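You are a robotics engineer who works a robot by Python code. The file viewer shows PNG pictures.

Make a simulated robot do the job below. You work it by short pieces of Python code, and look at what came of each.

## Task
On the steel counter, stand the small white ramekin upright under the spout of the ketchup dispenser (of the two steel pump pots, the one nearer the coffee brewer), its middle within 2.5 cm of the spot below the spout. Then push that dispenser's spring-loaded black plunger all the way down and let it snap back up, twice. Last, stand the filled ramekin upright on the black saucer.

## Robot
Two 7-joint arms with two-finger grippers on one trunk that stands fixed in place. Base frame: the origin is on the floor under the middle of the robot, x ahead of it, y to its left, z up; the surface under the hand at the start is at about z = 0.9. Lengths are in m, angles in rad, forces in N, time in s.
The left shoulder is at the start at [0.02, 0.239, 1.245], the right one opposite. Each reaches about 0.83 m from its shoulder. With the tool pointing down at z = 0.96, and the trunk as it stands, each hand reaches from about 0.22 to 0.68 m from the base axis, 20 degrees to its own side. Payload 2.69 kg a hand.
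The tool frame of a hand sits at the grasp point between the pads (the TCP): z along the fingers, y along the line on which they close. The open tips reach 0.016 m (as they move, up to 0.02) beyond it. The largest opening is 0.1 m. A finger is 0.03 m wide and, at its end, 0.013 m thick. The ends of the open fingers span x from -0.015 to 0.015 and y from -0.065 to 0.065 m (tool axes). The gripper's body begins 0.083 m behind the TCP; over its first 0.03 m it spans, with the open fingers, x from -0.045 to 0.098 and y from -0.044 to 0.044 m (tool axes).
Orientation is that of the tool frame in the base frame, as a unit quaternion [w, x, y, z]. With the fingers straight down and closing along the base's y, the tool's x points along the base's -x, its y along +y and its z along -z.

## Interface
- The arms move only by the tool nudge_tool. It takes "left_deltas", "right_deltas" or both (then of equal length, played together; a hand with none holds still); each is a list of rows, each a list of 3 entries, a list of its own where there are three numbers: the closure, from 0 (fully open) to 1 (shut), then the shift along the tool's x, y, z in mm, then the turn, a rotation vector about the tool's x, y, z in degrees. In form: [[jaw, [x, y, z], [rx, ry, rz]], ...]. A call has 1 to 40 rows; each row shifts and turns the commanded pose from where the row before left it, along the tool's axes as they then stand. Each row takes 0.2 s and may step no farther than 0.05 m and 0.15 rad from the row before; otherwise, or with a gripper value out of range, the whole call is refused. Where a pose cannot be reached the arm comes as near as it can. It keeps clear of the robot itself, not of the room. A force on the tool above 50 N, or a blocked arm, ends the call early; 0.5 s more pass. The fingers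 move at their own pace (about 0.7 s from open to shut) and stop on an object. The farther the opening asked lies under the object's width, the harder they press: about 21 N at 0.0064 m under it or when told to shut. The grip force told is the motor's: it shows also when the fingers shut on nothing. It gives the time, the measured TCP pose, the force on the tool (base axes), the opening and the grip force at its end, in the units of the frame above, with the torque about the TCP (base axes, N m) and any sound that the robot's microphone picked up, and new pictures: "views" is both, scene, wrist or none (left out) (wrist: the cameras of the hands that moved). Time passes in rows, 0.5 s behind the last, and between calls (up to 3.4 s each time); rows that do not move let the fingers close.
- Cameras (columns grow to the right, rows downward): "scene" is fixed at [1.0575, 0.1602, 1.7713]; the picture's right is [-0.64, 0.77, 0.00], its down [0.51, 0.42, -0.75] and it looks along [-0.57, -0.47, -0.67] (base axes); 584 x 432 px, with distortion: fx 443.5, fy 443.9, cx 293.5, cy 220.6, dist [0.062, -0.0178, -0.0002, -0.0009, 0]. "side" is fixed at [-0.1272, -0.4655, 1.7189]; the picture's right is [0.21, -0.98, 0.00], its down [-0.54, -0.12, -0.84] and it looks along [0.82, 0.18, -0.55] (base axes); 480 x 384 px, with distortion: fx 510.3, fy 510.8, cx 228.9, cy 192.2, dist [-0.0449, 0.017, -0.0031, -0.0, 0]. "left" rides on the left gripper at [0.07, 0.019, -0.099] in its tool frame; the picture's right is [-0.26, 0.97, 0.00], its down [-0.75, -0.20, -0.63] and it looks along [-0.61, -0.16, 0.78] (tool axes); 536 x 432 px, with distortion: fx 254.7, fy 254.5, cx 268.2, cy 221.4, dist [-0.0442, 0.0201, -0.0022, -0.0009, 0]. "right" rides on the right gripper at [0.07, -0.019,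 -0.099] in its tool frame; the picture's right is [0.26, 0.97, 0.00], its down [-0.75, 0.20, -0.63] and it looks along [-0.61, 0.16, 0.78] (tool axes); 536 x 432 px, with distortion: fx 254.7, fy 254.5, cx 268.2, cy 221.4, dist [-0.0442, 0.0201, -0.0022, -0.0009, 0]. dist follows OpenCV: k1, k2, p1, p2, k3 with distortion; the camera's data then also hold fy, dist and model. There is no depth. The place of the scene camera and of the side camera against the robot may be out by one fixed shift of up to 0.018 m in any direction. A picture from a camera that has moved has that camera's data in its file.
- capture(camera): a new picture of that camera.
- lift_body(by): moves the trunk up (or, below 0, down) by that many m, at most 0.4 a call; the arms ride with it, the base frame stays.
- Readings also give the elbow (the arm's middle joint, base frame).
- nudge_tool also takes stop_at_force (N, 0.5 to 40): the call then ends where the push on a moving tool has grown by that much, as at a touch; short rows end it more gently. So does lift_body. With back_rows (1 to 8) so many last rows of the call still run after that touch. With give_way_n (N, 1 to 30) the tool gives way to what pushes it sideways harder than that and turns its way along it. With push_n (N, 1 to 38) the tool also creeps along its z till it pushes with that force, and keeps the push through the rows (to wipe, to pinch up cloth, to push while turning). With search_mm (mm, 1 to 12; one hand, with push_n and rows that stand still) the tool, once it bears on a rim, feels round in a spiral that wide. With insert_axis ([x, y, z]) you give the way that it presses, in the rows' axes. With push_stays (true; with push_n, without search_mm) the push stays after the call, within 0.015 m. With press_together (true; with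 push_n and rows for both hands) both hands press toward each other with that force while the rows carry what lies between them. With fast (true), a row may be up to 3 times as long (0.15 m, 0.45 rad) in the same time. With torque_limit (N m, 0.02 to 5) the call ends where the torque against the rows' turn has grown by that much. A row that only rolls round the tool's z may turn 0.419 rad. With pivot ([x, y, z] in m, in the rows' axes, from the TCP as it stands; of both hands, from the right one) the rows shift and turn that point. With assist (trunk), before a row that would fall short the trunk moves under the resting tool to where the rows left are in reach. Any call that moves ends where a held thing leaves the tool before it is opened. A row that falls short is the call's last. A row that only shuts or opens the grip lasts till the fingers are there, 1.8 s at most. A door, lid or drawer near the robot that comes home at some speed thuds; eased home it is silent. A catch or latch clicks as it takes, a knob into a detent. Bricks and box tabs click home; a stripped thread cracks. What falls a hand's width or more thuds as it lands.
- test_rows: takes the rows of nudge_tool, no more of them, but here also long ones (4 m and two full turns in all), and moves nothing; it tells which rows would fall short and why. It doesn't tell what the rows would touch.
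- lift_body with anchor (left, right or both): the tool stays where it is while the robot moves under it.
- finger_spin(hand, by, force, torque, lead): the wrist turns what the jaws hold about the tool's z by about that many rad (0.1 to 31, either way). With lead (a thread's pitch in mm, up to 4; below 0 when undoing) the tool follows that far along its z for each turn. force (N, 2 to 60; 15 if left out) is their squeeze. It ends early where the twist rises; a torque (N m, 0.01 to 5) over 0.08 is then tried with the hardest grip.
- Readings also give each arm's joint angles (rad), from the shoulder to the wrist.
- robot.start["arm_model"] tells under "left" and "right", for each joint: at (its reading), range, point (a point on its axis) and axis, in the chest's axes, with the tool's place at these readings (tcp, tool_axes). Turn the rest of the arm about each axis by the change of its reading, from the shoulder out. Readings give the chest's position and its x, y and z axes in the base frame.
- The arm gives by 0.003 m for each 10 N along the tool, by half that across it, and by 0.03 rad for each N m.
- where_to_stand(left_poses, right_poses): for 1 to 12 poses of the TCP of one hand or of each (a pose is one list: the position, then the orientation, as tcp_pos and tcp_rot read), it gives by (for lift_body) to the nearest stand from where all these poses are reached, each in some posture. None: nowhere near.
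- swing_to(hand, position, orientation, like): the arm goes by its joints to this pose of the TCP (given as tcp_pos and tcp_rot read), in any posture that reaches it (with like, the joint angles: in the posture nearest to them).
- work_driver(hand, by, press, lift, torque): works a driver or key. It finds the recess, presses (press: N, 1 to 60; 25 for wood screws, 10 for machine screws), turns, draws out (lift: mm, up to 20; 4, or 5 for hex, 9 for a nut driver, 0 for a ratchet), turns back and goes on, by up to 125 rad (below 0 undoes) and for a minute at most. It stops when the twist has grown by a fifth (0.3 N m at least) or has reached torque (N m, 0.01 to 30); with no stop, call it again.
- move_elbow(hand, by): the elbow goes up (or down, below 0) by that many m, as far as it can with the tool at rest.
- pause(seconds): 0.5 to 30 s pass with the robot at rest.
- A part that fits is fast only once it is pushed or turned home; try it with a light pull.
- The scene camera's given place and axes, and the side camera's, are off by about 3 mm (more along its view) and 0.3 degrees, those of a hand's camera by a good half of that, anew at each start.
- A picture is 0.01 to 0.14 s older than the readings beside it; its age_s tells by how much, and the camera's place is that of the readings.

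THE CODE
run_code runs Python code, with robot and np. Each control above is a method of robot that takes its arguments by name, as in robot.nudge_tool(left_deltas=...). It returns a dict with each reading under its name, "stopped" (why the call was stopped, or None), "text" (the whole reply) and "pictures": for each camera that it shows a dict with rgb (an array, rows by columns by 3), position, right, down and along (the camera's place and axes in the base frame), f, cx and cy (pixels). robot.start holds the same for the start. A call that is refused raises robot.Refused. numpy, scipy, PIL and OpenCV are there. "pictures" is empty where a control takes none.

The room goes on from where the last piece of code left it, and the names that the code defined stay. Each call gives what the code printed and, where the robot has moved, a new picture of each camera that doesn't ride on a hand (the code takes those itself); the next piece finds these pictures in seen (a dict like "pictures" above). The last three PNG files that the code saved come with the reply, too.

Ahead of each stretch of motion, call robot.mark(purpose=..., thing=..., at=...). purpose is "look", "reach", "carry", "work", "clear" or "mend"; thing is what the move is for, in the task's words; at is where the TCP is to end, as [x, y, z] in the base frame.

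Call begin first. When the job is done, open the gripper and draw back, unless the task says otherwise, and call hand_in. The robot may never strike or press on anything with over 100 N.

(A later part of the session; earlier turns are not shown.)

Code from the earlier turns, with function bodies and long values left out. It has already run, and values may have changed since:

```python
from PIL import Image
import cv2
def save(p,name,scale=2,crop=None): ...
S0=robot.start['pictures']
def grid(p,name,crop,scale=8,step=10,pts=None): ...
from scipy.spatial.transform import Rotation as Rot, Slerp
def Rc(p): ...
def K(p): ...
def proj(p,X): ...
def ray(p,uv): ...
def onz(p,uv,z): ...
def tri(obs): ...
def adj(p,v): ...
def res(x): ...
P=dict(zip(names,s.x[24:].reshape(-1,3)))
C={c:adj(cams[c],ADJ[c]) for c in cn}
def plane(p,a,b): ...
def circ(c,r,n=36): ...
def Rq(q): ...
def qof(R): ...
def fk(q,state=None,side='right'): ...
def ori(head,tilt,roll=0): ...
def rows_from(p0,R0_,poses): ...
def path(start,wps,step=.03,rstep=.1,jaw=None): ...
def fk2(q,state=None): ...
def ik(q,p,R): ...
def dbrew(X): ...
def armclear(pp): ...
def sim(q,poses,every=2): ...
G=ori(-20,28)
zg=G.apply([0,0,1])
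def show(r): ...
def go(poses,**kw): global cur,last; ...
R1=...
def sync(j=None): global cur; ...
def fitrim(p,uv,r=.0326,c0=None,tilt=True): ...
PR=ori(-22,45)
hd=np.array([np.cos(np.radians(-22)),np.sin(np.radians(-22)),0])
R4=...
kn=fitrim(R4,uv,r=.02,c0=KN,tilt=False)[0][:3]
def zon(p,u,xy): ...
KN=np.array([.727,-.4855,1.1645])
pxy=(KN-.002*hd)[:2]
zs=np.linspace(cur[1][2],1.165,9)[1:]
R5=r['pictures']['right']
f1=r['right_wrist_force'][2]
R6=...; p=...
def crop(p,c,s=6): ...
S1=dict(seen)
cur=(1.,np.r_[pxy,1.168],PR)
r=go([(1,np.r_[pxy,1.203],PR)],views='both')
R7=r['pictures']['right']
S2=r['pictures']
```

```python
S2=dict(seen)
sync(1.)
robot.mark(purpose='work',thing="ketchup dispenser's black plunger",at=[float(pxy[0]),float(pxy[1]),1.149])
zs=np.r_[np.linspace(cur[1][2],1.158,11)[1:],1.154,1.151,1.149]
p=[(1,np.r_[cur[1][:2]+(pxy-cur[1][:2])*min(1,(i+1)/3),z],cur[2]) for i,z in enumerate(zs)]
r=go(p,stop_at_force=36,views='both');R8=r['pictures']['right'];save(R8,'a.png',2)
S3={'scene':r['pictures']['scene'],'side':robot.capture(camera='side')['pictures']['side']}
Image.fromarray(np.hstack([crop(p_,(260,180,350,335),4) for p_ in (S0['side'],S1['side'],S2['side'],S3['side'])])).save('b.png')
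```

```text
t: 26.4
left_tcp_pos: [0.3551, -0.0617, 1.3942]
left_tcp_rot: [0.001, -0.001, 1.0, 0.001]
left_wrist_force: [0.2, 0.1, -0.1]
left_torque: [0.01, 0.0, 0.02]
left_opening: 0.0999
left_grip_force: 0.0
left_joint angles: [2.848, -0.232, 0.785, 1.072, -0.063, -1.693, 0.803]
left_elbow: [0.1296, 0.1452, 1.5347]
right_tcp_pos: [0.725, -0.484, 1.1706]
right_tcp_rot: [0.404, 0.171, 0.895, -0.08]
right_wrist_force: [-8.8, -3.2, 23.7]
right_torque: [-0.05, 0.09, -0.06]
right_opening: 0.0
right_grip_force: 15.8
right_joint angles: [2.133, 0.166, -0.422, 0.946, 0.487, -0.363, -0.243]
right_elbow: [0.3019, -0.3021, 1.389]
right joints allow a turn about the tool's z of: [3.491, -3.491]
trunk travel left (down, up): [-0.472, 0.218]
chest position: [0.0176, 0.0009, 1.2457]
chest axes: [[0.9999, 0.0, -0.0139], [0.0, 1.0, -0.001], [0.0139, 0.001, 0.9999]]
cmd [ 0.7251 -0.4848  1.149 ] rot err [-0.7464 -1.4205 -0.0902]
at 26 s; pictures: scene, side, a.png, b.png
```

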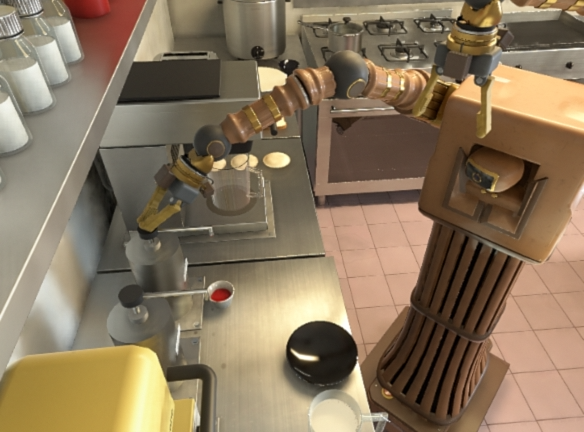

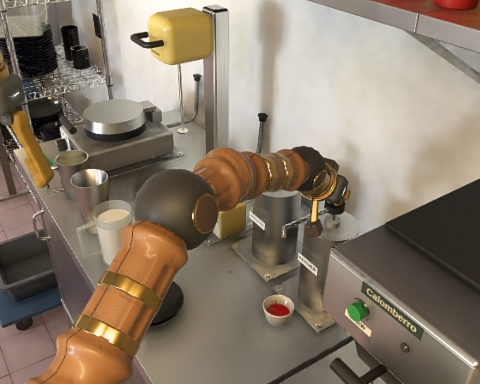

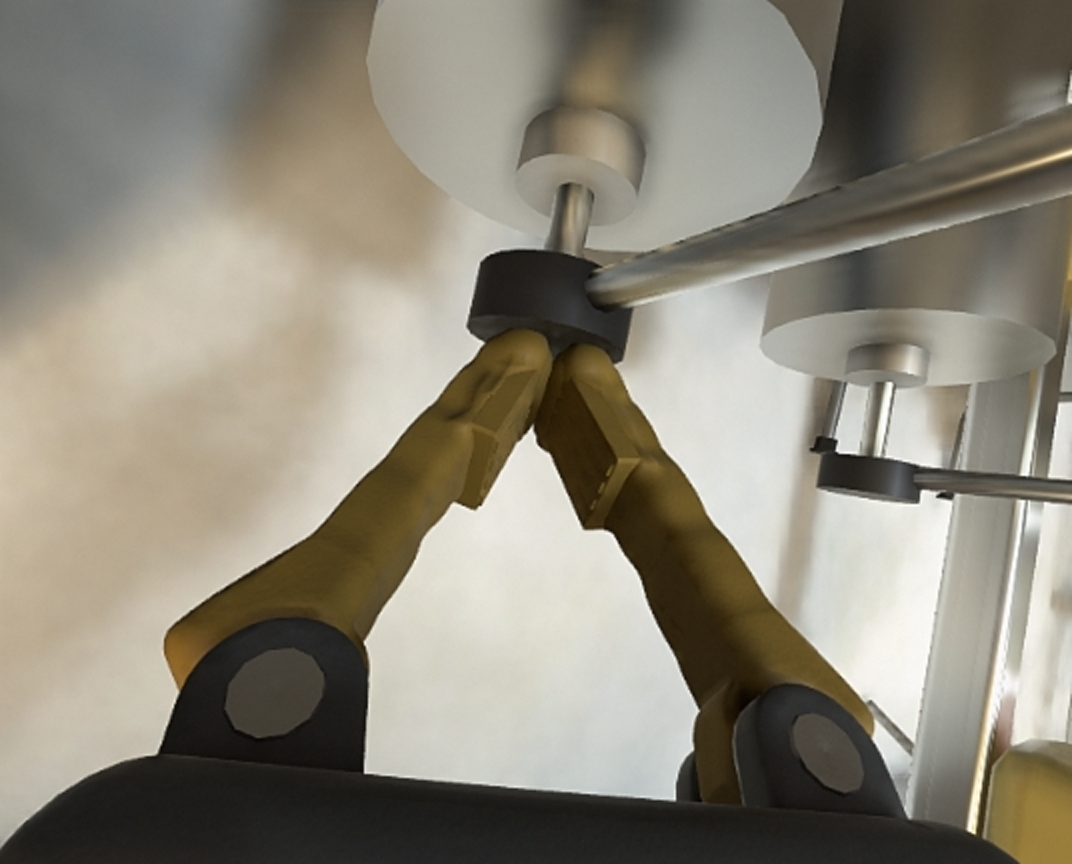

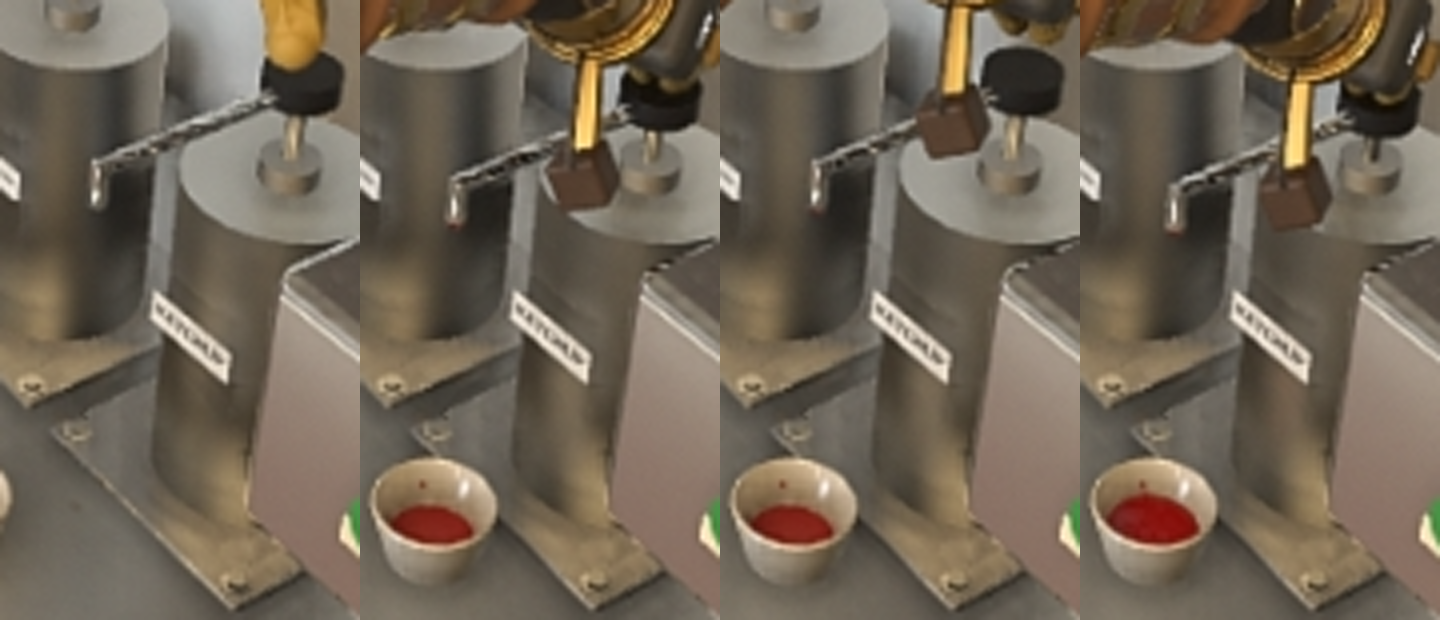

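```python
up=(1.,np.r_[pxy,1.197],cur[2])
rim2=np.array([.640,-.3975,.936]);grasp2=rim2+.006*zg;pre2=grasp2-.07*zg
pb=path(up,[(1,[.69,-.467,1.225],ori(-22,46)),(1,[.615,-.425,1.23],ori(-22,43)),(.5,[.567,-.38,1.12],ori(-20,35)),(.05,pre2,G)],step=.032)
for j,p_,R_ in pb: print(round(j,2),p_)
t=robot.test_rows(right_deltas=rows_from(cur[1],cur[2],[up]+pb))['text'];print(t)
robot.mark(purpose='work',thing="ketchup dispenser's black plunger",at=[float(v) for v in up[1]])
r=go([up])
if t=='every row is in reach' and not r['stopped']:
    robot.mark(purpose='reach',thing='filled ramekin',at=[float(v) for v in grasp2])
    r=go(pb,views='wrist');R9=r['pictures']['right'];save(R9,'a.png',2)
    grid(R9,'b.png',(205,75,340,200),7,pts=proj(R9,circ(rim2,.0326)))
```

```text
1.0 [ 0.7181 -0.4812  1.2035]
1.0 [ 0.7036 -0.474   1.2159]
1.0 [ 0.6792 -0.4614  1.2302]
1.0 [ 0.6517 -0.4466  1.2366]
1.0 [ 0.6246 -0.431   1.2339]
0.93 [ 0.6017 -0.416   1.2207]
0.81 [ 0.5844 -0.4026  1.1984]
0.69 [ 0.5729 -0.3914  1.17  ]
0.57 [ 0.5674 -0.3831  1.1384]
0.46 [ 0.568  -0.3785  1.1069]
0.36 [ 0.5741 -0.3775  1.0769]
0.25 [ 0.5843 -0.3792  1.0481]
0.15 [ 0.5973 -0.3828  1.0201]
0.08 [ 0.6069 -0.3857  1.0017]
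0.05 [ 0.6118 -0.3872  0.9925]
every row is in reach
t: 27.2
left_tcp_pos: [0.3586, -0.0639, 1.3925]
left_tcp_rot: [-0.001, -0.001, 1.0, 0.002]
left_wrist_force: [-0.3, -0.7, 0.1]
left_torque: [0.02, 0.03, -0.01]
left_opening: 0.0999
left_grip_force: 0.0
left_joint angles: [2.85, -0.232, 0.785, 1.07, -0.063, -1.695, 0.803]
left_elbow: [0.1296, 0.1452, 1.5347]
right_tcp_pos: [0.7236, -0.4836, 1.1986]
right_tcp_rot: [0.389, 0.173, 0.902, -0.075]
right_wrist_force: [0.2, 0.2, 0.4]
right_torque: [0.04, -0.01, 0.0]
right_opening: 0.0
right_grip_force: 19.7
right_joint angles: [2.171, 0.152, -0.461, 0.909, 0.466, -0.471, -0.202]
right_elbow: [0.2978, -0.3007, 1.3995]
right joints allow a turn about the tool's z of: [3.316, -3.316]
trunk travel left (down, up): [-0.472, 0.218]
chest position: [0.0212, -0.0005, 1.2443]
chest axes: [[0.9999, 0.0, -0.0172], [0.0, 1.0, 0.0002], [0.0172, -0.0002, 0.9999]]
cmd [ 0.7251 -0.4848  1.197 ] rot err [ 0.2159  0.326  -0.0647]
t: 30.7
left_tcp_pos: [0.3591, -0.0638, 1.3924]
left_tcp_rot: [0.0, -0.001, 1.0, 0.001]
left_wrist_force: [-0.1, -0.1, 0.5]
left_torque: [-0.01, 0.01, 0.0]
left_opening: 0.0999
left_grip_force: 0.0
left_joint angles: [2.85, -0.232, 0.785, 1.073, -0.063, -1.693, 0.803]
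left_elbow: [0.1288, 0.1418, 1.5354]
right_tcp_pos: [0.6129, -0.3853, 0.9898]
right_tcp_rot: [0.238, 0.168, 0.956, -0.042]
right_wrist_force: [-0.1, -0.6, -0.7]
right_torque: [0.01, 0.04, -0.01]
right_opening: 0.0951
right_grip_force: 0.1
right_joint angles: [2.135, 0.075, -0.265, 1.475, 0.532, -0.194, -0.309]
right_elbow: [0.3065, -0.267, 1.3941]
right joints allow a turn about the tool's z of: [3.665, -4.014]
trunk travel left (down, up): [-0.472, 0.218]
chest position: [0.0216, -0.0004, 1.2447]
chest axes: [[0.9998, 0.0, -0.0175], [0.0, 1.0, 0.0001], [0.0175, -0.0001, 0.9998]]
cmd [ 0.6118 -0.3872  0.9925] rot err [-0.0055  0.0413  0.0613]
at 31 s; pictures: scene, side, a.png, b.png
```

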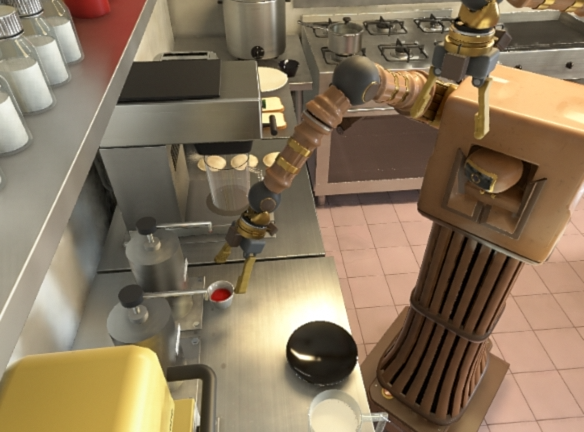

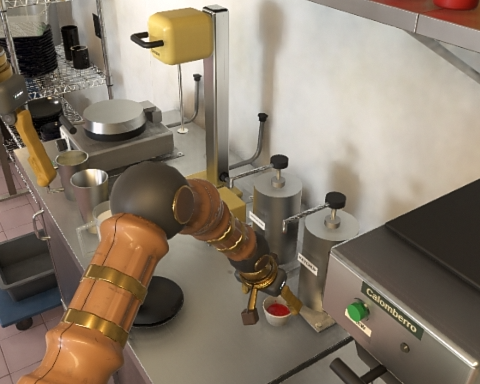

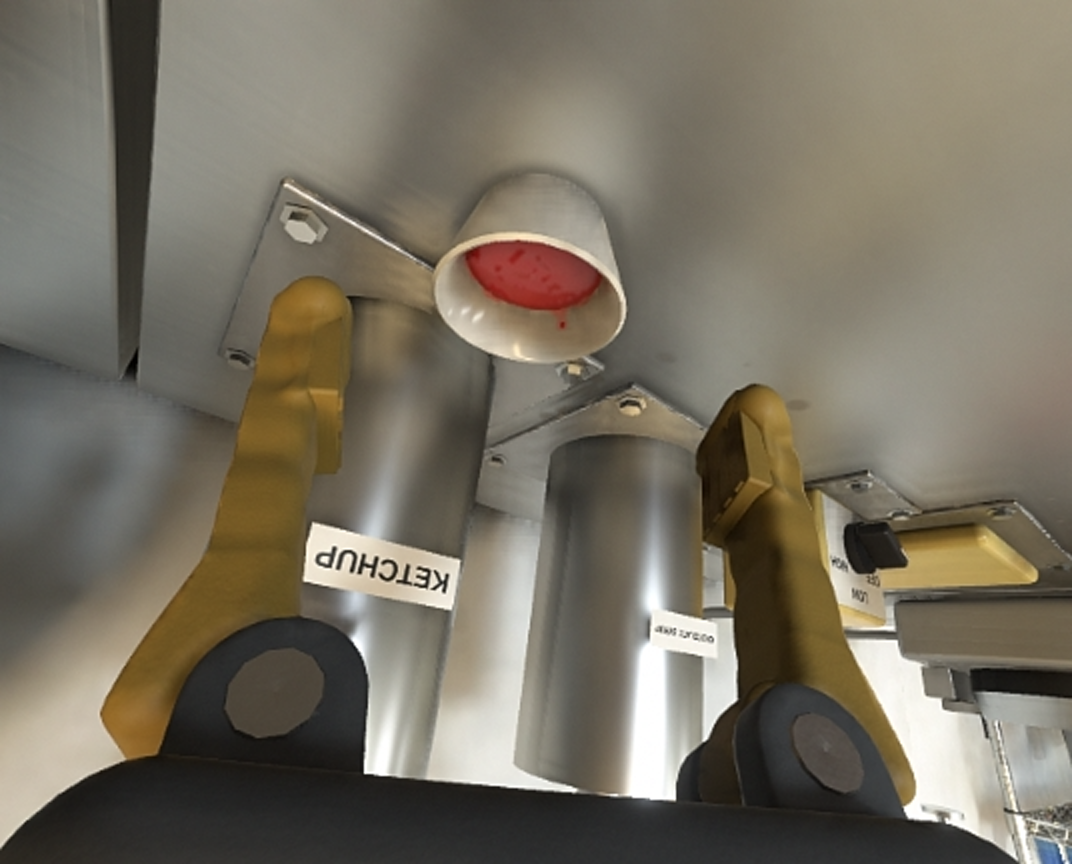

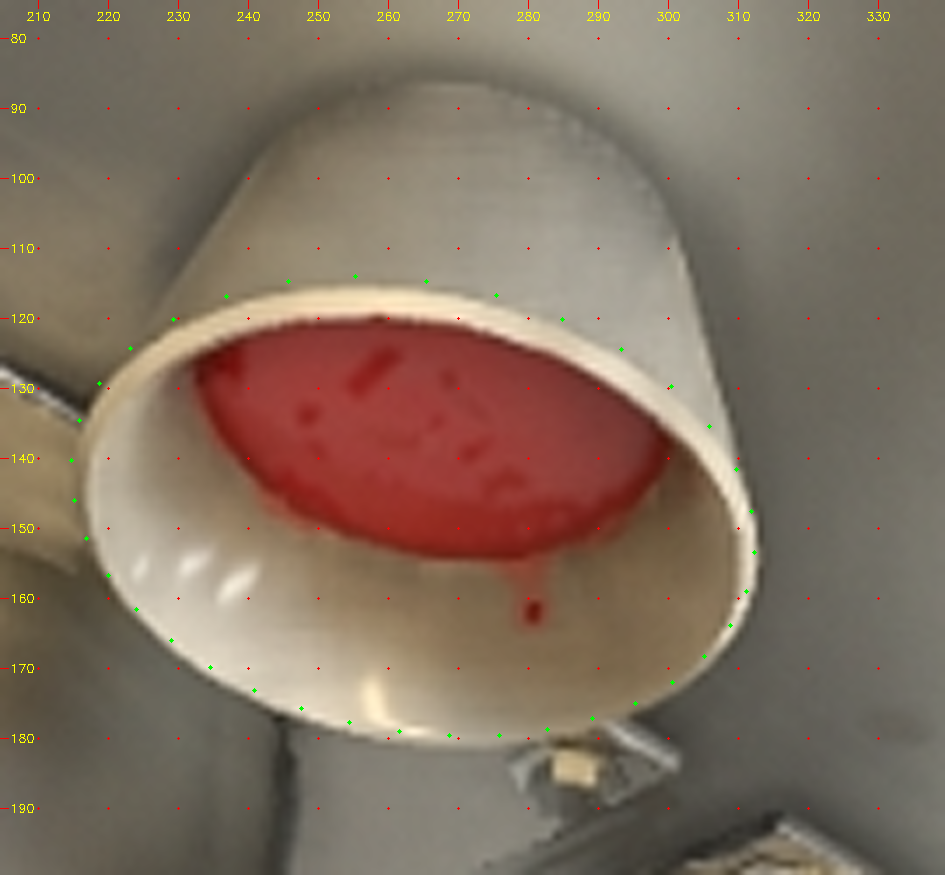

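```python
rim2=np.array([.641,-.397,.936]);grasp2=rim2+.006*zg
sync()
robot.mark(purpose='reach',thing='filled ramekin',at=[float(v) for v in grasp2])
r=go(path(cur,[(.08,grasp2,G)],step=.02)+[(.45,grasp2,G)],views='wrist');R10=r['pictures']['right'];save(R10,'a.png',2)
uv=np.array([(1068,147),(1005,200),(967,258),(952,310),(966,345),(1010,366),(1060,372)])/2-.25
for z in (.915,.918,.921):
    print(z,[round(float(np.linalg.norm(onz(R1,u,z)[:2]-P['saucer'][:2])),4) for u in uv])
sync()
for hs in (-10,0,10,20,30):
    GS=Rot.from_euler('z',hs+20,degrees=True)*cur[2]
    tgt=np.array([.608,-.121,.945])+.006*GS.apply([0,0,1])
    pc=path(cur,[(.45,cur[1]+[-.008,.02,.035],cur[2]),(.45,tgt+[0,-.04,.04],GS),(.45,tgt+[0,0,.008],GS)],step=.025)
    pd=[(.45,tgt-[0,0,.008],GS)]+path((0,tgt,GS),[(0,tgt+[-.015,-.005,.06],GS),(0,tgt+[-.04,-.08,.16],GS)])
    print(hs,len(pc),robot.test_rows(right_deltas=rows_from(cur[1],cur[2],pc+pd))['text'])
```

```text
t: 33.0
left_tcp_pos: [0.3589, -0.0636, 1.3923]
left_tcp_rot: [-0.001, -0.001, 1.0, 0.001]
left_wrist_force: [-0.3, -0.3, 0.3]
left_torque: [0.03, 0.01, -0.02]
left_opening: 0.0999
left_grip_force: 0.1
left_joint angles: [2.85, -0.232, 0.785, 1.073, -0.063, -1.693, 0.803]
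left_elbow: [0.1288, 0.1418, 1.5325]
right_tcp_pos: [0.6429, -0.3975, 0.9318]
right_tcp_rot: [0.237, 0.169, 0.956, -0.04]
right_wrist_force: [0.2, 1.7, -0.2]
right_torque: [-0.02, 0.01, 0.0]
right_opening: 0.0655
right_grip_force: 18.8
right_joint angles: [1.916, 0.11, -0.262, 1.22, 0.534, -0.23, -0.279]
right_elbow: [0.3278, -0.281, 1.324]
right joints allow a turn about the tool's z of: [3.665, -3.84]
trunk travel left (down, up): [-0.472, 0.218]
chest position: [0.0214, -0.0003, 1.2447]
chest axes: [[0.9998, 0.0, -0.0174], [0.0, 1.0, 0.0], [0.0174, 0.0, 0.9998]]
cmd [ 0.6436 -0.398   0.9307] rot err [0.2601 0.1074 0.0016]
0.915 [0.0679, 0.0703, 0.0711, 0.0758, 0.0821, 0.0875, 0.0903]
0.918 [0.0708, 0.0727, 0.0724, 0.0755, 0.0801, 0.0838, 0.0856]
0.921 [0.0737, 0.0751, 0.0739, 0.0755, 0.0783, 0.0804, 0.0811]
-10 15 every row is in reach
0 15 every row is in reach
10 15 every row is in reach
20 15 every row is in reach
30 15 every row is in reach
at 33 s; pictures: scene, side, a.png
```

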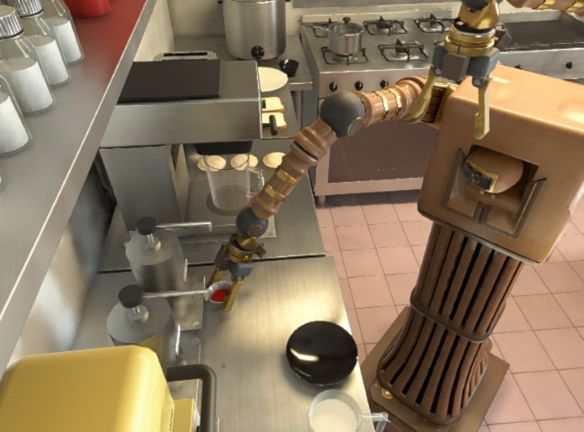

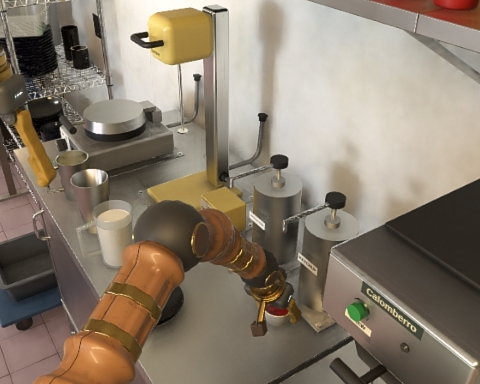

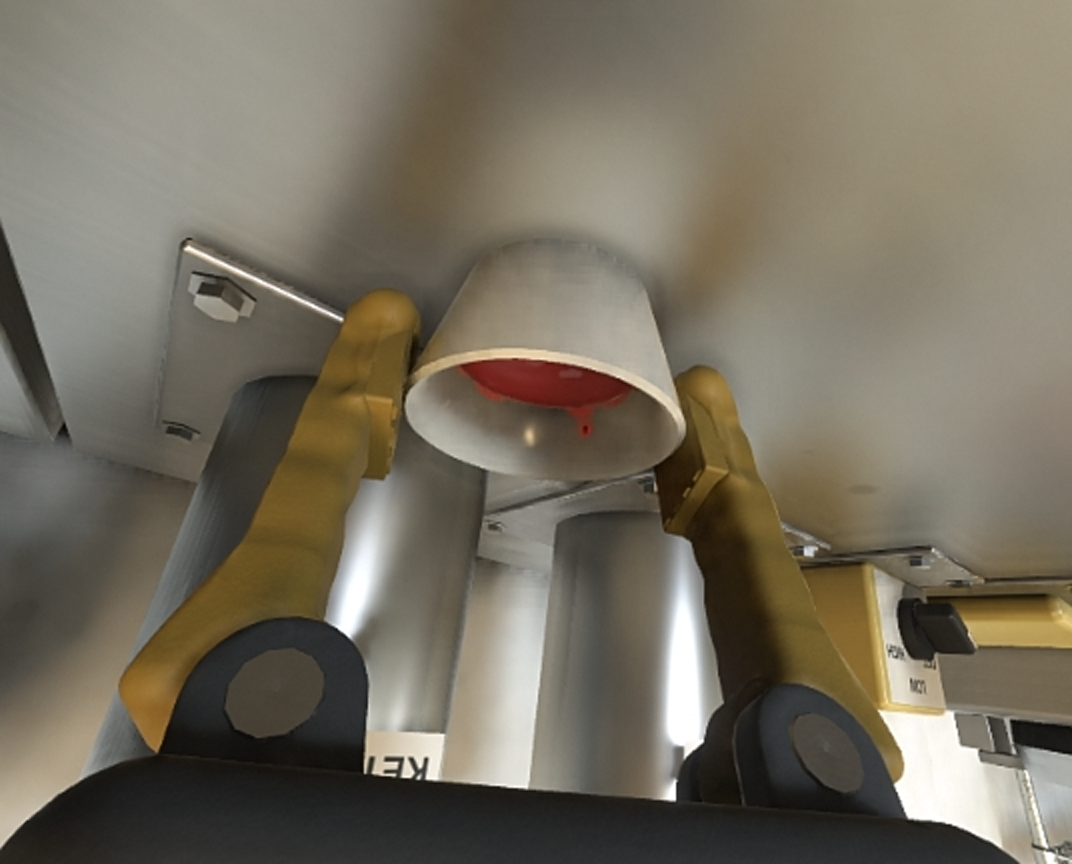

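```python
jug=tri([(C['sd'],(112,214)),(C['sc'],(334,414)),(C['L'],(335,239))]);hnd=tri([(C['sd'],(78,229)),(C['sc'],(386,416)),(C['L'],(359,214))]);print(jug,hnd)
GS=Rot.from_euler('z',30,degrees=True)*cur[2]
tgt=np.array([.608,-.121,.945])+.005*GS.apply([0,0,1])
pc=path(cur,[(.45,cur[1]+[-.010,.02,.035],cur[2]),(.45,tgt+[0,-.04,.042],GS),(.45,tgt+[0,0,.01],GS)],step=.022)
print([p_[1] for p_ in pc])
d=min(np.linalg.norm(jug[0][:2]-tgt[:2])-.045,np.linalg.norm(hnd[0][:2]-tgt[:2]));print(d)
t=robot.test_rows(right_deltas=rows_from(cur[1],cur[2],pc))['text'];print(t)
if d>.1 and t=='every row is in reach':
    robot.mark(purpose='carry',thing='filled ramekin',at=[float(v) for v in tgt])
    r=go(pc,views='wrist');R11=r['pictures']['right'];save(R11,'a.png',2)
    grid(R11,'b.png',(60,0,460,300),3,step=20,pts=proj(R11,circ([.608,-.121,.922],.076)))
```

```text
(array([0.747 , 0.0031, 1.0326]), [array([ 0.1, -0.8]), array([0.9, 0.7]), array([-0.9, -0.5])]) (array([0.6911, 0.0665, 1.0209]), [array([-1.5, -1.1]), array([-1.2,  0.4]), array([-1.2, -0.9])])
[array([ 0.6412, -0.3946,  0.9379]), array([ 0.6378, -0.3884,  0.95  ]), array([ 0.6329, -0.3775,  0.9668]), array([ 0.6286, -0.3634,  0.9809]), array([ 0.6248, -0.3464,  0.9921]), array([ 0.6215, -0.3269,  1.0006]), array([ 0.6187, -0.3055,  1.0064]), array([ 0.6164, -0.2829,  1.0095]), array([ 0.6144, -0.2596,  1.0101]), array([ 0.6129, -0.2361,  1.0082]), array([ 0.6118, -0.2131,  1.0038]), array([ 0.611 , -0.1911,  0.9972]), array([ 0.6104, -0.1706,  0.9882]), array([ 0.6102, -0.1523,  0.9771]), array([ 0.6102, -0.1359,  0.9643]), array([ 0.6103, -0.1257,  0.9552]), array([ 0.6103, -0.1206,  0.9506])]
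0.13935030880438337
every row is in reach
t: 38.3
left_tcp_pos: [0.3589, -0.0637, 1.3923]
left_tcp_rot: [-0.001, -0.001, 1.0, 0.001]
left_wrist_force: [-0.2, 0.2, 0.0]
left_torque: [-0.02, 0.04, -0.01]
left_opening: 0.0999
left_grip_force: 0.0
left_joint angles: [2.85, -0.232, 0.785, 1.072, -0.063, -1.695, 0.803]
left_elbow: [0.1288, 0.1418, 1.5325]
right_tcp_pos: [0.6116, -0.1206, 0.9522]
right_tcp_rot: [0.239, -0.082, 0.967, 0.022]
right_wrist_force: [0.3, 0.3, -1.4]
right_torque: [0.0, 0.03, 0.02]
right_opening: 0.0655
right_grip_force: 18.8
right_joint angles: [2.07, -0.152, 0.138, 1.475, -0.565, -0.105, 0.565]
right_elbow: [0.3143, -0.1852, 1.3711]
right joints allow a turn about the tool's z of: [0.0, -4.014]
trunk travel left (down, up): [-0.472, 0.218]
chest position: [0.0214, -0.0003, 1.2444]
chest axes: [[0.9998, 0.0, -0.0174], [0.0, 1.0, 0.0], [0.0174, 0.0, 0.9998]]
cmd [ 0.6103 -0.1206  0.9506] rot err [-0.0201  0.0251 -0.2597]
at 38 s; pictures: scene, side, a.png, b.png
```

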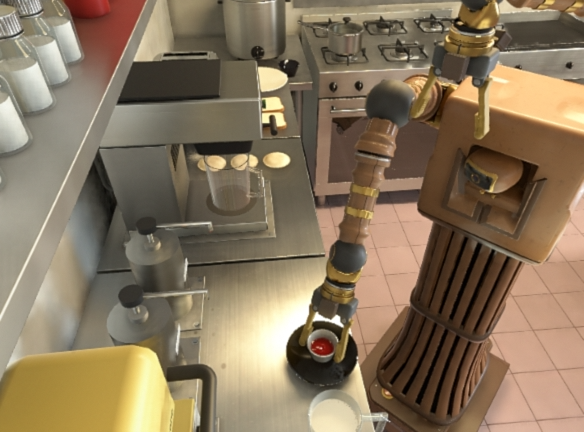

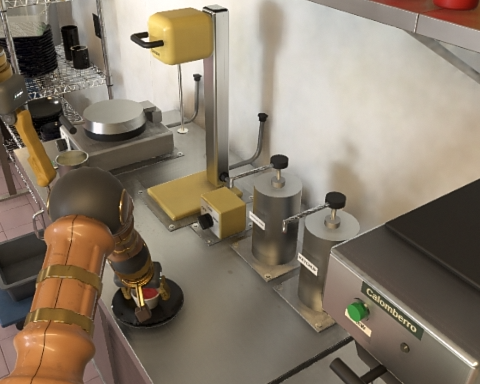

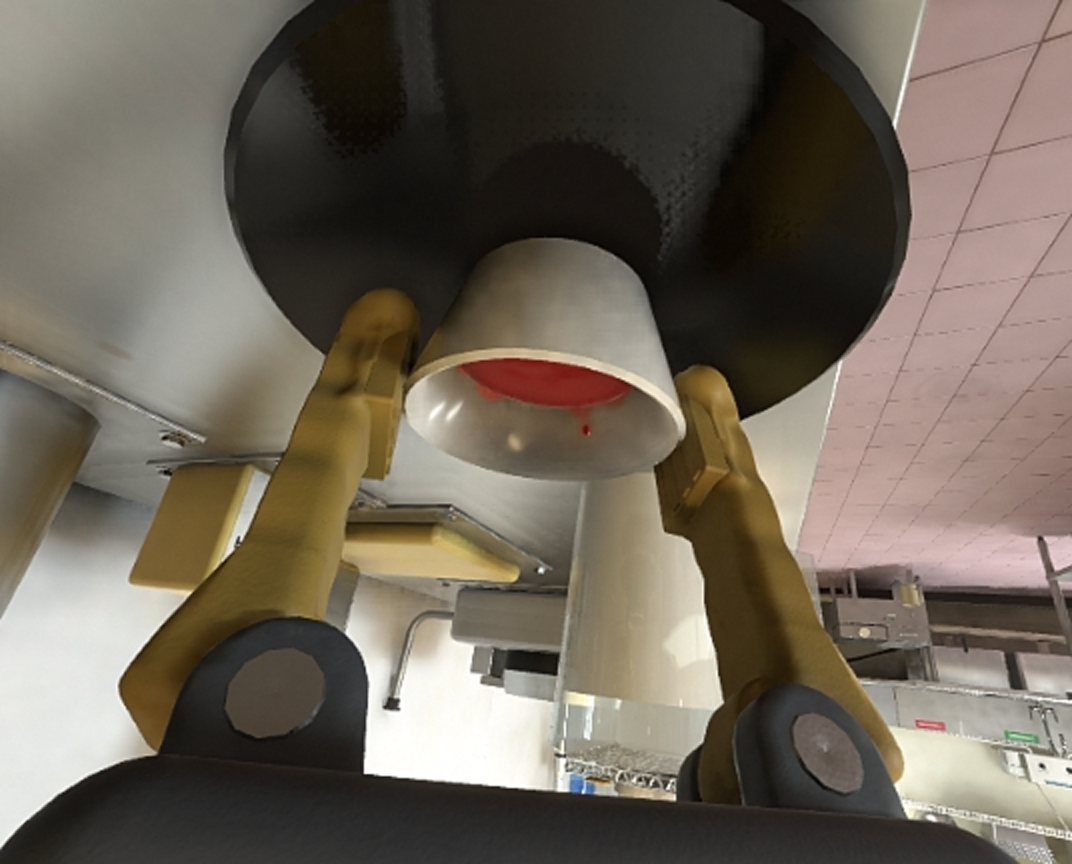

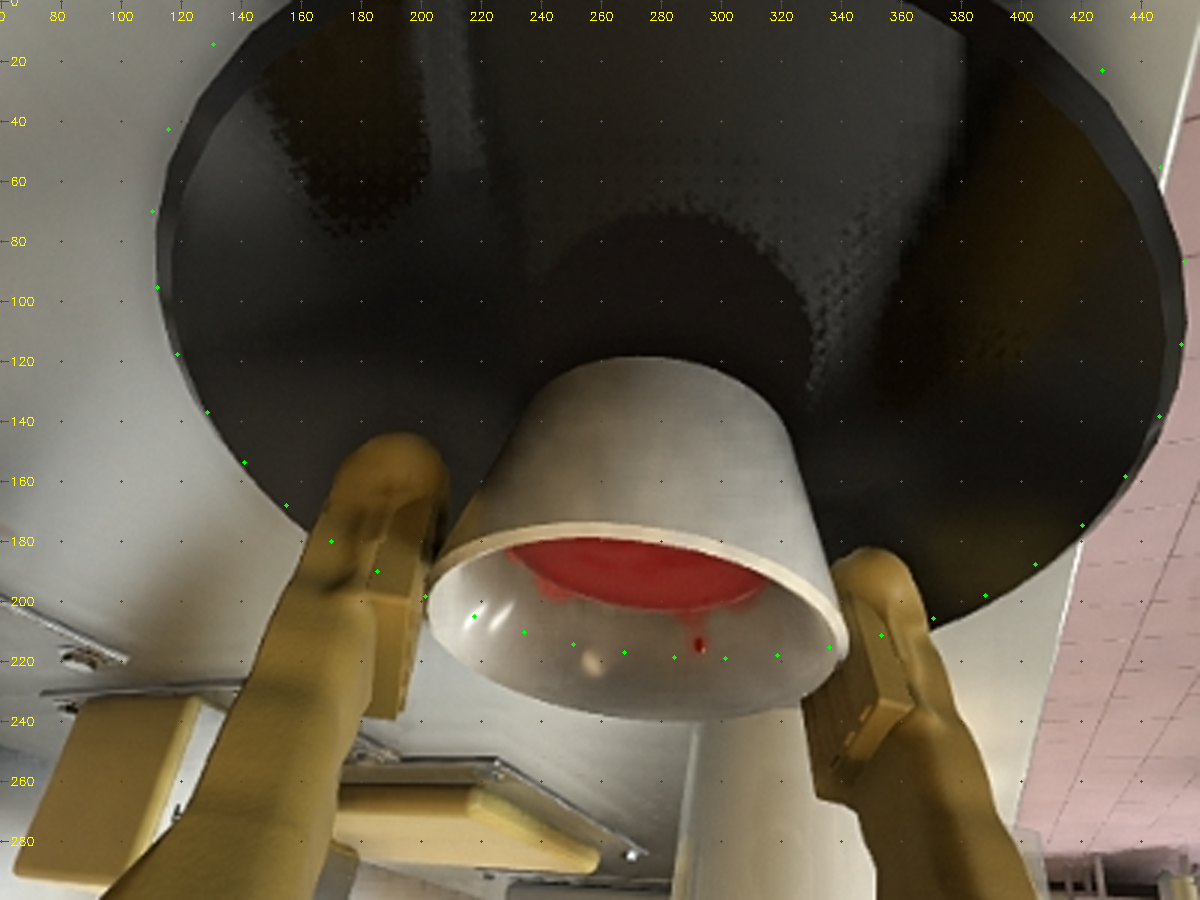

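```python
sync()
robot.mark(purpose='carry',thing='filled ramekin',at=[float(cur[1][0]),float(cur[1][1]),.938])
p=[(.45,np.r_[cur[1][:2],z],cur[2]) for z in np.arange(.9495,.931,-.002)]
r=go(p,stop_at_force=3,views='wrist');R12=r['pictures']['right'];save(R12,'a.png',2)
```

```text
t: 40.2
left_tcp_pos: [0.3591, -0.0641, 1.3911]
left_tcp_rot: [-0.001, -0.001, 1.0, 0.001]
left_wrist_force: [-0.2, -0.3, 0.1]
left_torque: [-0.02, -0.03, -0.02]
left_opening: 0.0999
left_grip_force: 0.1
left_joint angles: [2.852, -0.23, 0.785, 1.079, -0.063, -1.689, 0.803]
left_elbow: [0.1295, 0.1442, 1.5361]
right_tcp_pos: [0.6115, -0.1219, 0.941]
right_tcp_rot: [0.239, -0.081, 0.967, 0.022]
right_wrist_force: [0.0, 0.1, -0.4]
right_torque: [0.03, 0.0, -0.01]
right_opening: 0.0655
right_grip_force: 19.3
right_joint angles: [2.046, -0.148, 0.138, 1.463, -0.668, -0.098, 0.66]
right_elbow: [0.3185, -0.1889, 1.3638]
right joints allow a turn about the tool's z of: [0.0, -4.014]
trunk travel left (down, up): [-0.472, 0.218]
chest position: [0.0213, -0.0004, 1.2445]
chest axes: [[0.9999, 0.0, -0.0172], [0.0, 1.0, 0.0], [0.0172, 0.0, 0.9999]]
stopped in row 7 (right hand): the force on the tool changed by as much as was asked; the commanded pose now lies on the row's line, as far along as the tool got
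cmd [ 0.6115 -0.1219  0.941 ] rot err [0. 0. 0.]
at 40 s; pictures: scene, side, a.png
```

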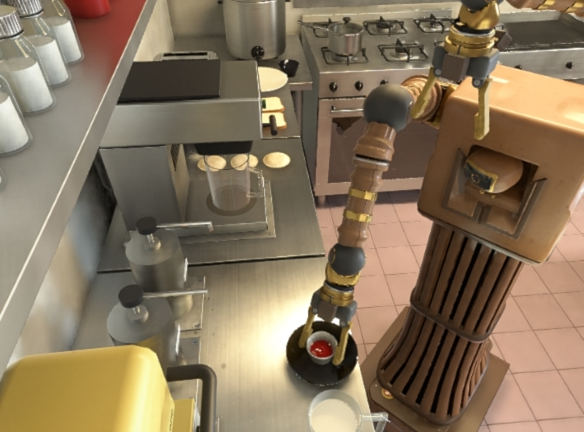

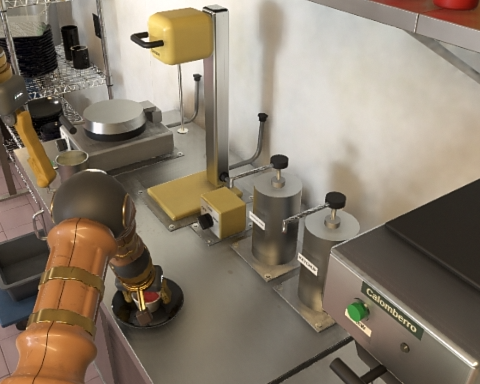

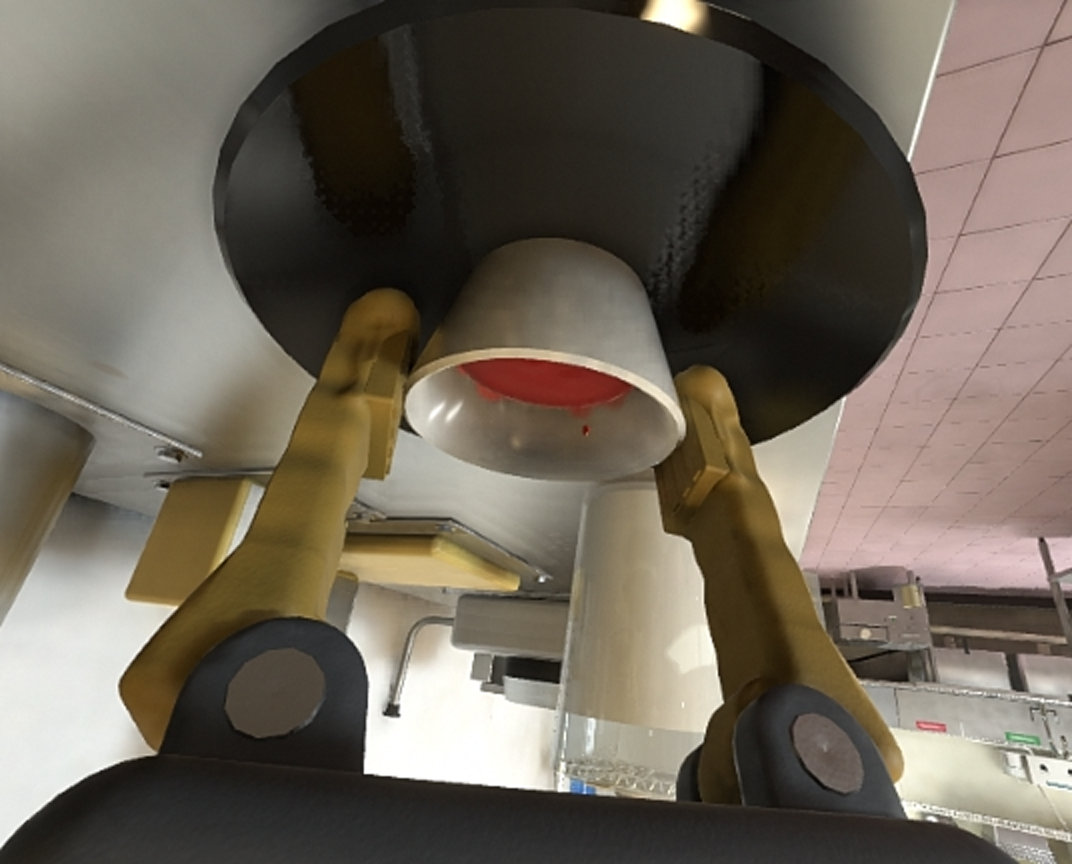

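```python
sync()
c0=cur[1].copy();end=c0+[-.035,-.06,.16]
pa=[(.15,cur[1],cur[2])]
pb=path((.15,cur[1],cur[2]),[(0,c0+[-.012,-.002,.055],ori(10,26)),(0,end,ori(5,25))],step=.025)
print([p_[1] for p_ in pb])
t=robot.test_rows(right_deltas=rows_from(cur[1],cur[2],pa+pb))['text'];print(t)
if t=='every row is in reach':
    robot.mark(purpose='clear',thing='filled ramekin',at=[float(v) for v in end])
    r=go(pa+pb,views='both');R13=r['pictures']['right'];save(R13,'a.png',2)
    Lf=robot.capture(camera='left')['pictures']['left'];save(Lf,'b.png',2)
    Image.fromarray(np.hstack([crop(p_,(90,190,400,432),2.5) for p_ in (S0['scene'],r['pictures']['scene'])])).save('c.png')
```

```text
[array([ 0.6099, -0.1217,  0.9484]), array([ 0.6067, -0.1214,  0.9631]), array([ 0.6019, -0.1223,  0.9849]), array([ 0.5973, -0.1261,  1.0058]), array([ 0.593 , -0.1333,  1.0259]), array([ 0.5887, -0.1431,  1.0453]), array([ 0.5846, -0.1549,  1.0642]), array([ 0.5805, -0.1681,  1.0827]), array([ 0.5778, -0.1773,  1.0949]), array([ 0.5765, -0.1819,  1.101 ])]
every row is in reach
t: 43.1
left_tcp_pos: [0.3589, -0.064, 1.3911]
left_tcp_rot: [-0.001, -0.001, 1.0, 0.001]
left_wrist_force: [-0.1, -0.3, -0.3]
left_torque: [0.01, 0.01, -0.02]
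left_opening: 0.0999
left_grip_force: 0.0
left_joint angles: [2.852, -0.23, 0.785, 1.079, -0.063, -1.689, 0.803]
left_elbow: [0.1295, 0.1442, 1.5361]
right_tcp_pos: [0.5755, -0.1802, 1.101]
right_tcp_rot: [0.218, -0.045, 0.975, 0.011]
right_wrist_force: [0.0, -0.3, -0.6]
right_torque: [0.02, 0.02, 0.02]
right_opening: 0.0997
right_grip_force: 0.0
right_joint angles: [2.47, 0.096, 0.244, 1.709, -0.623, -0.384, 0.525]
right_elbow: [0.2444, -0.2638, 1.4809]
right joints allow a turn about the tool's z of: [2.793, -3.84]
trunk travel left (down, up): [-0.472, 0.218]
chest position: [0.0211, -0.0004, 1.2445]
chest axes: [[0.9999, 0.0, -0.0171], [0.0, 1.0, 0.0], [0.0171, 0.0, 0.9999]]
cmd [ 0.5765 -0.1819  1.101 ] rot err [ 0.1234 -0.2015  0.3083]
at 43 s; pictures: scene, side, a.png, b.png, c.png
```

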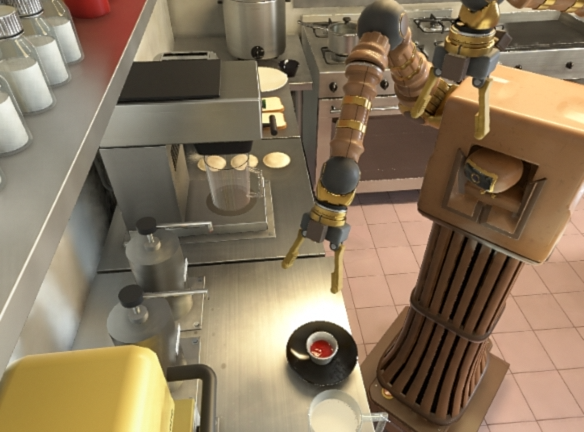

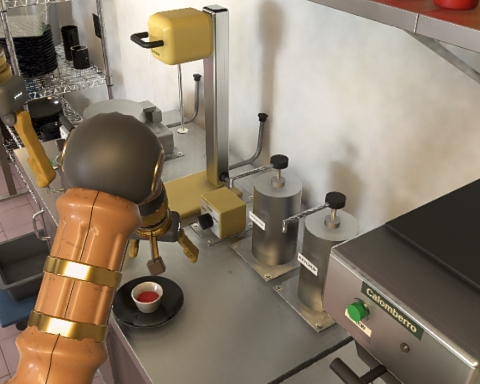

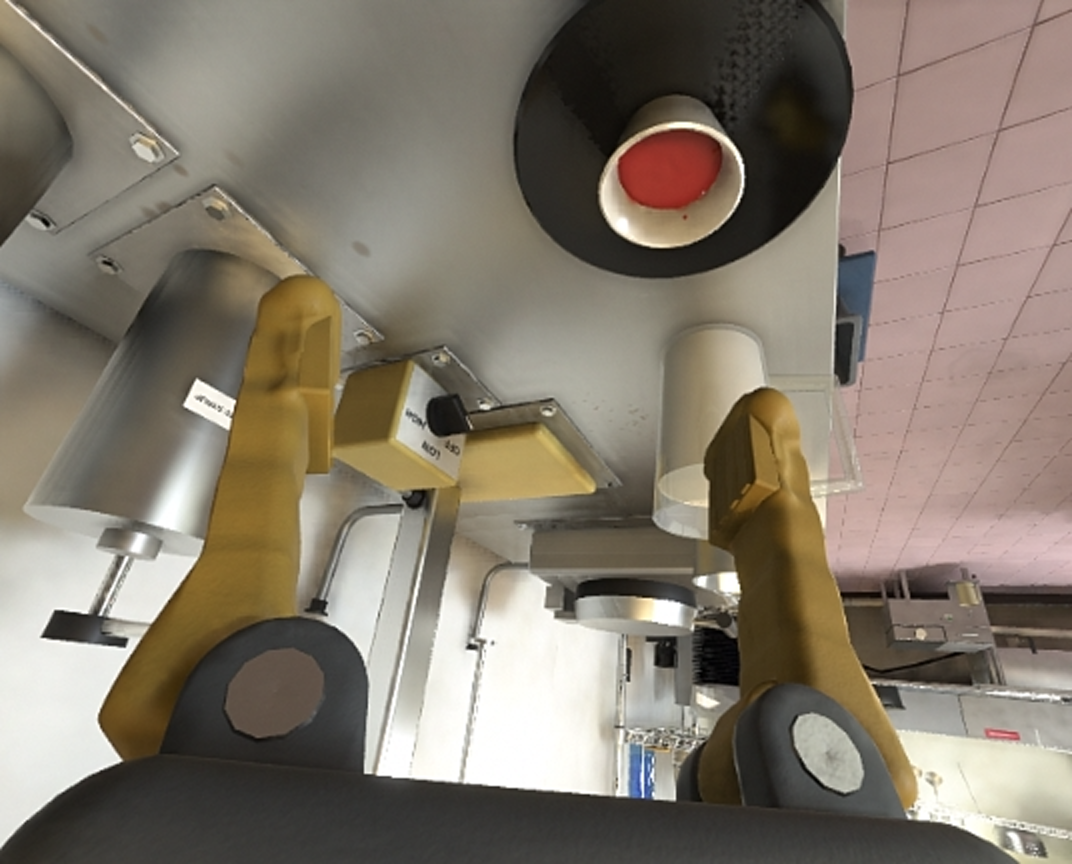

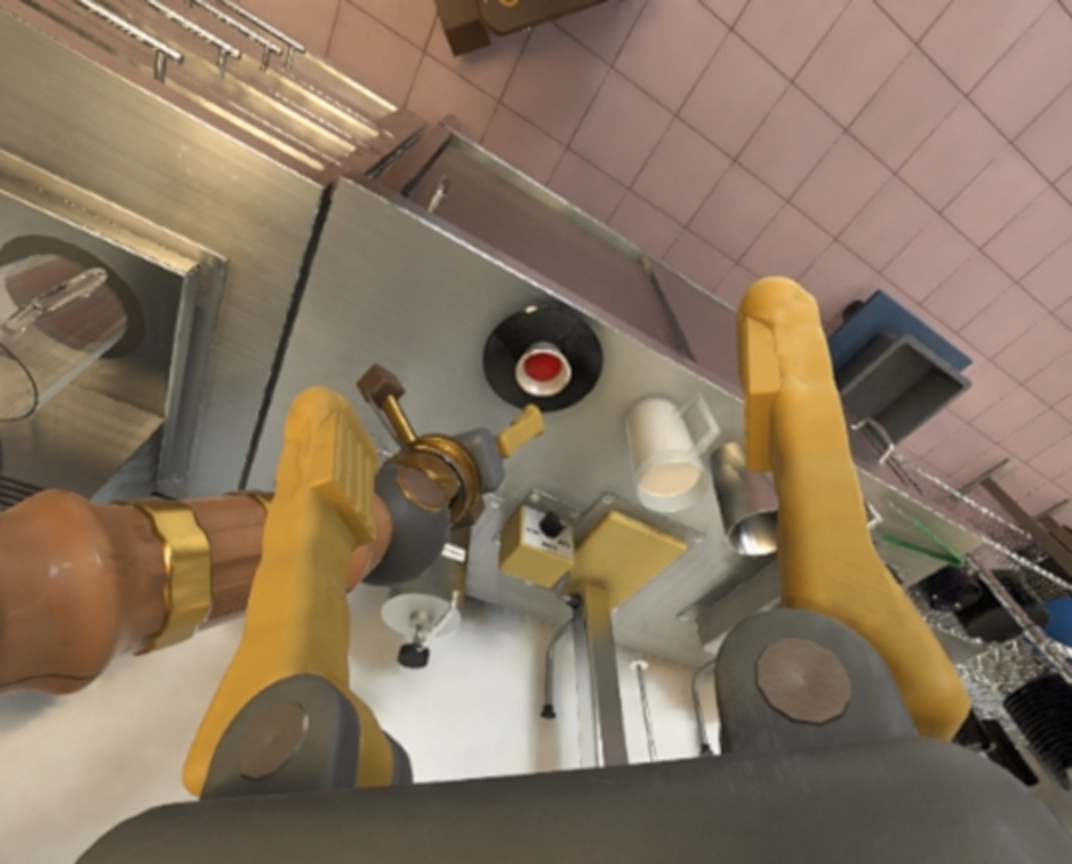

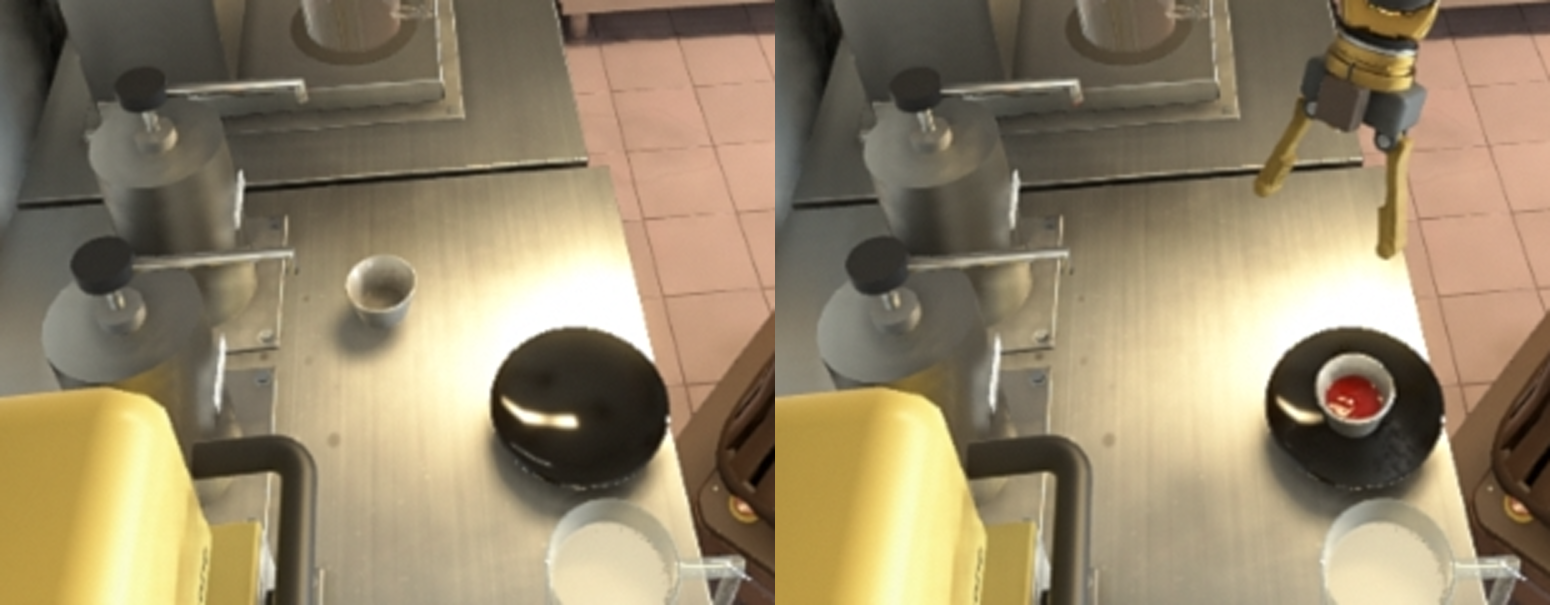

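Request:
hand_in()

```text
Handed in.
```

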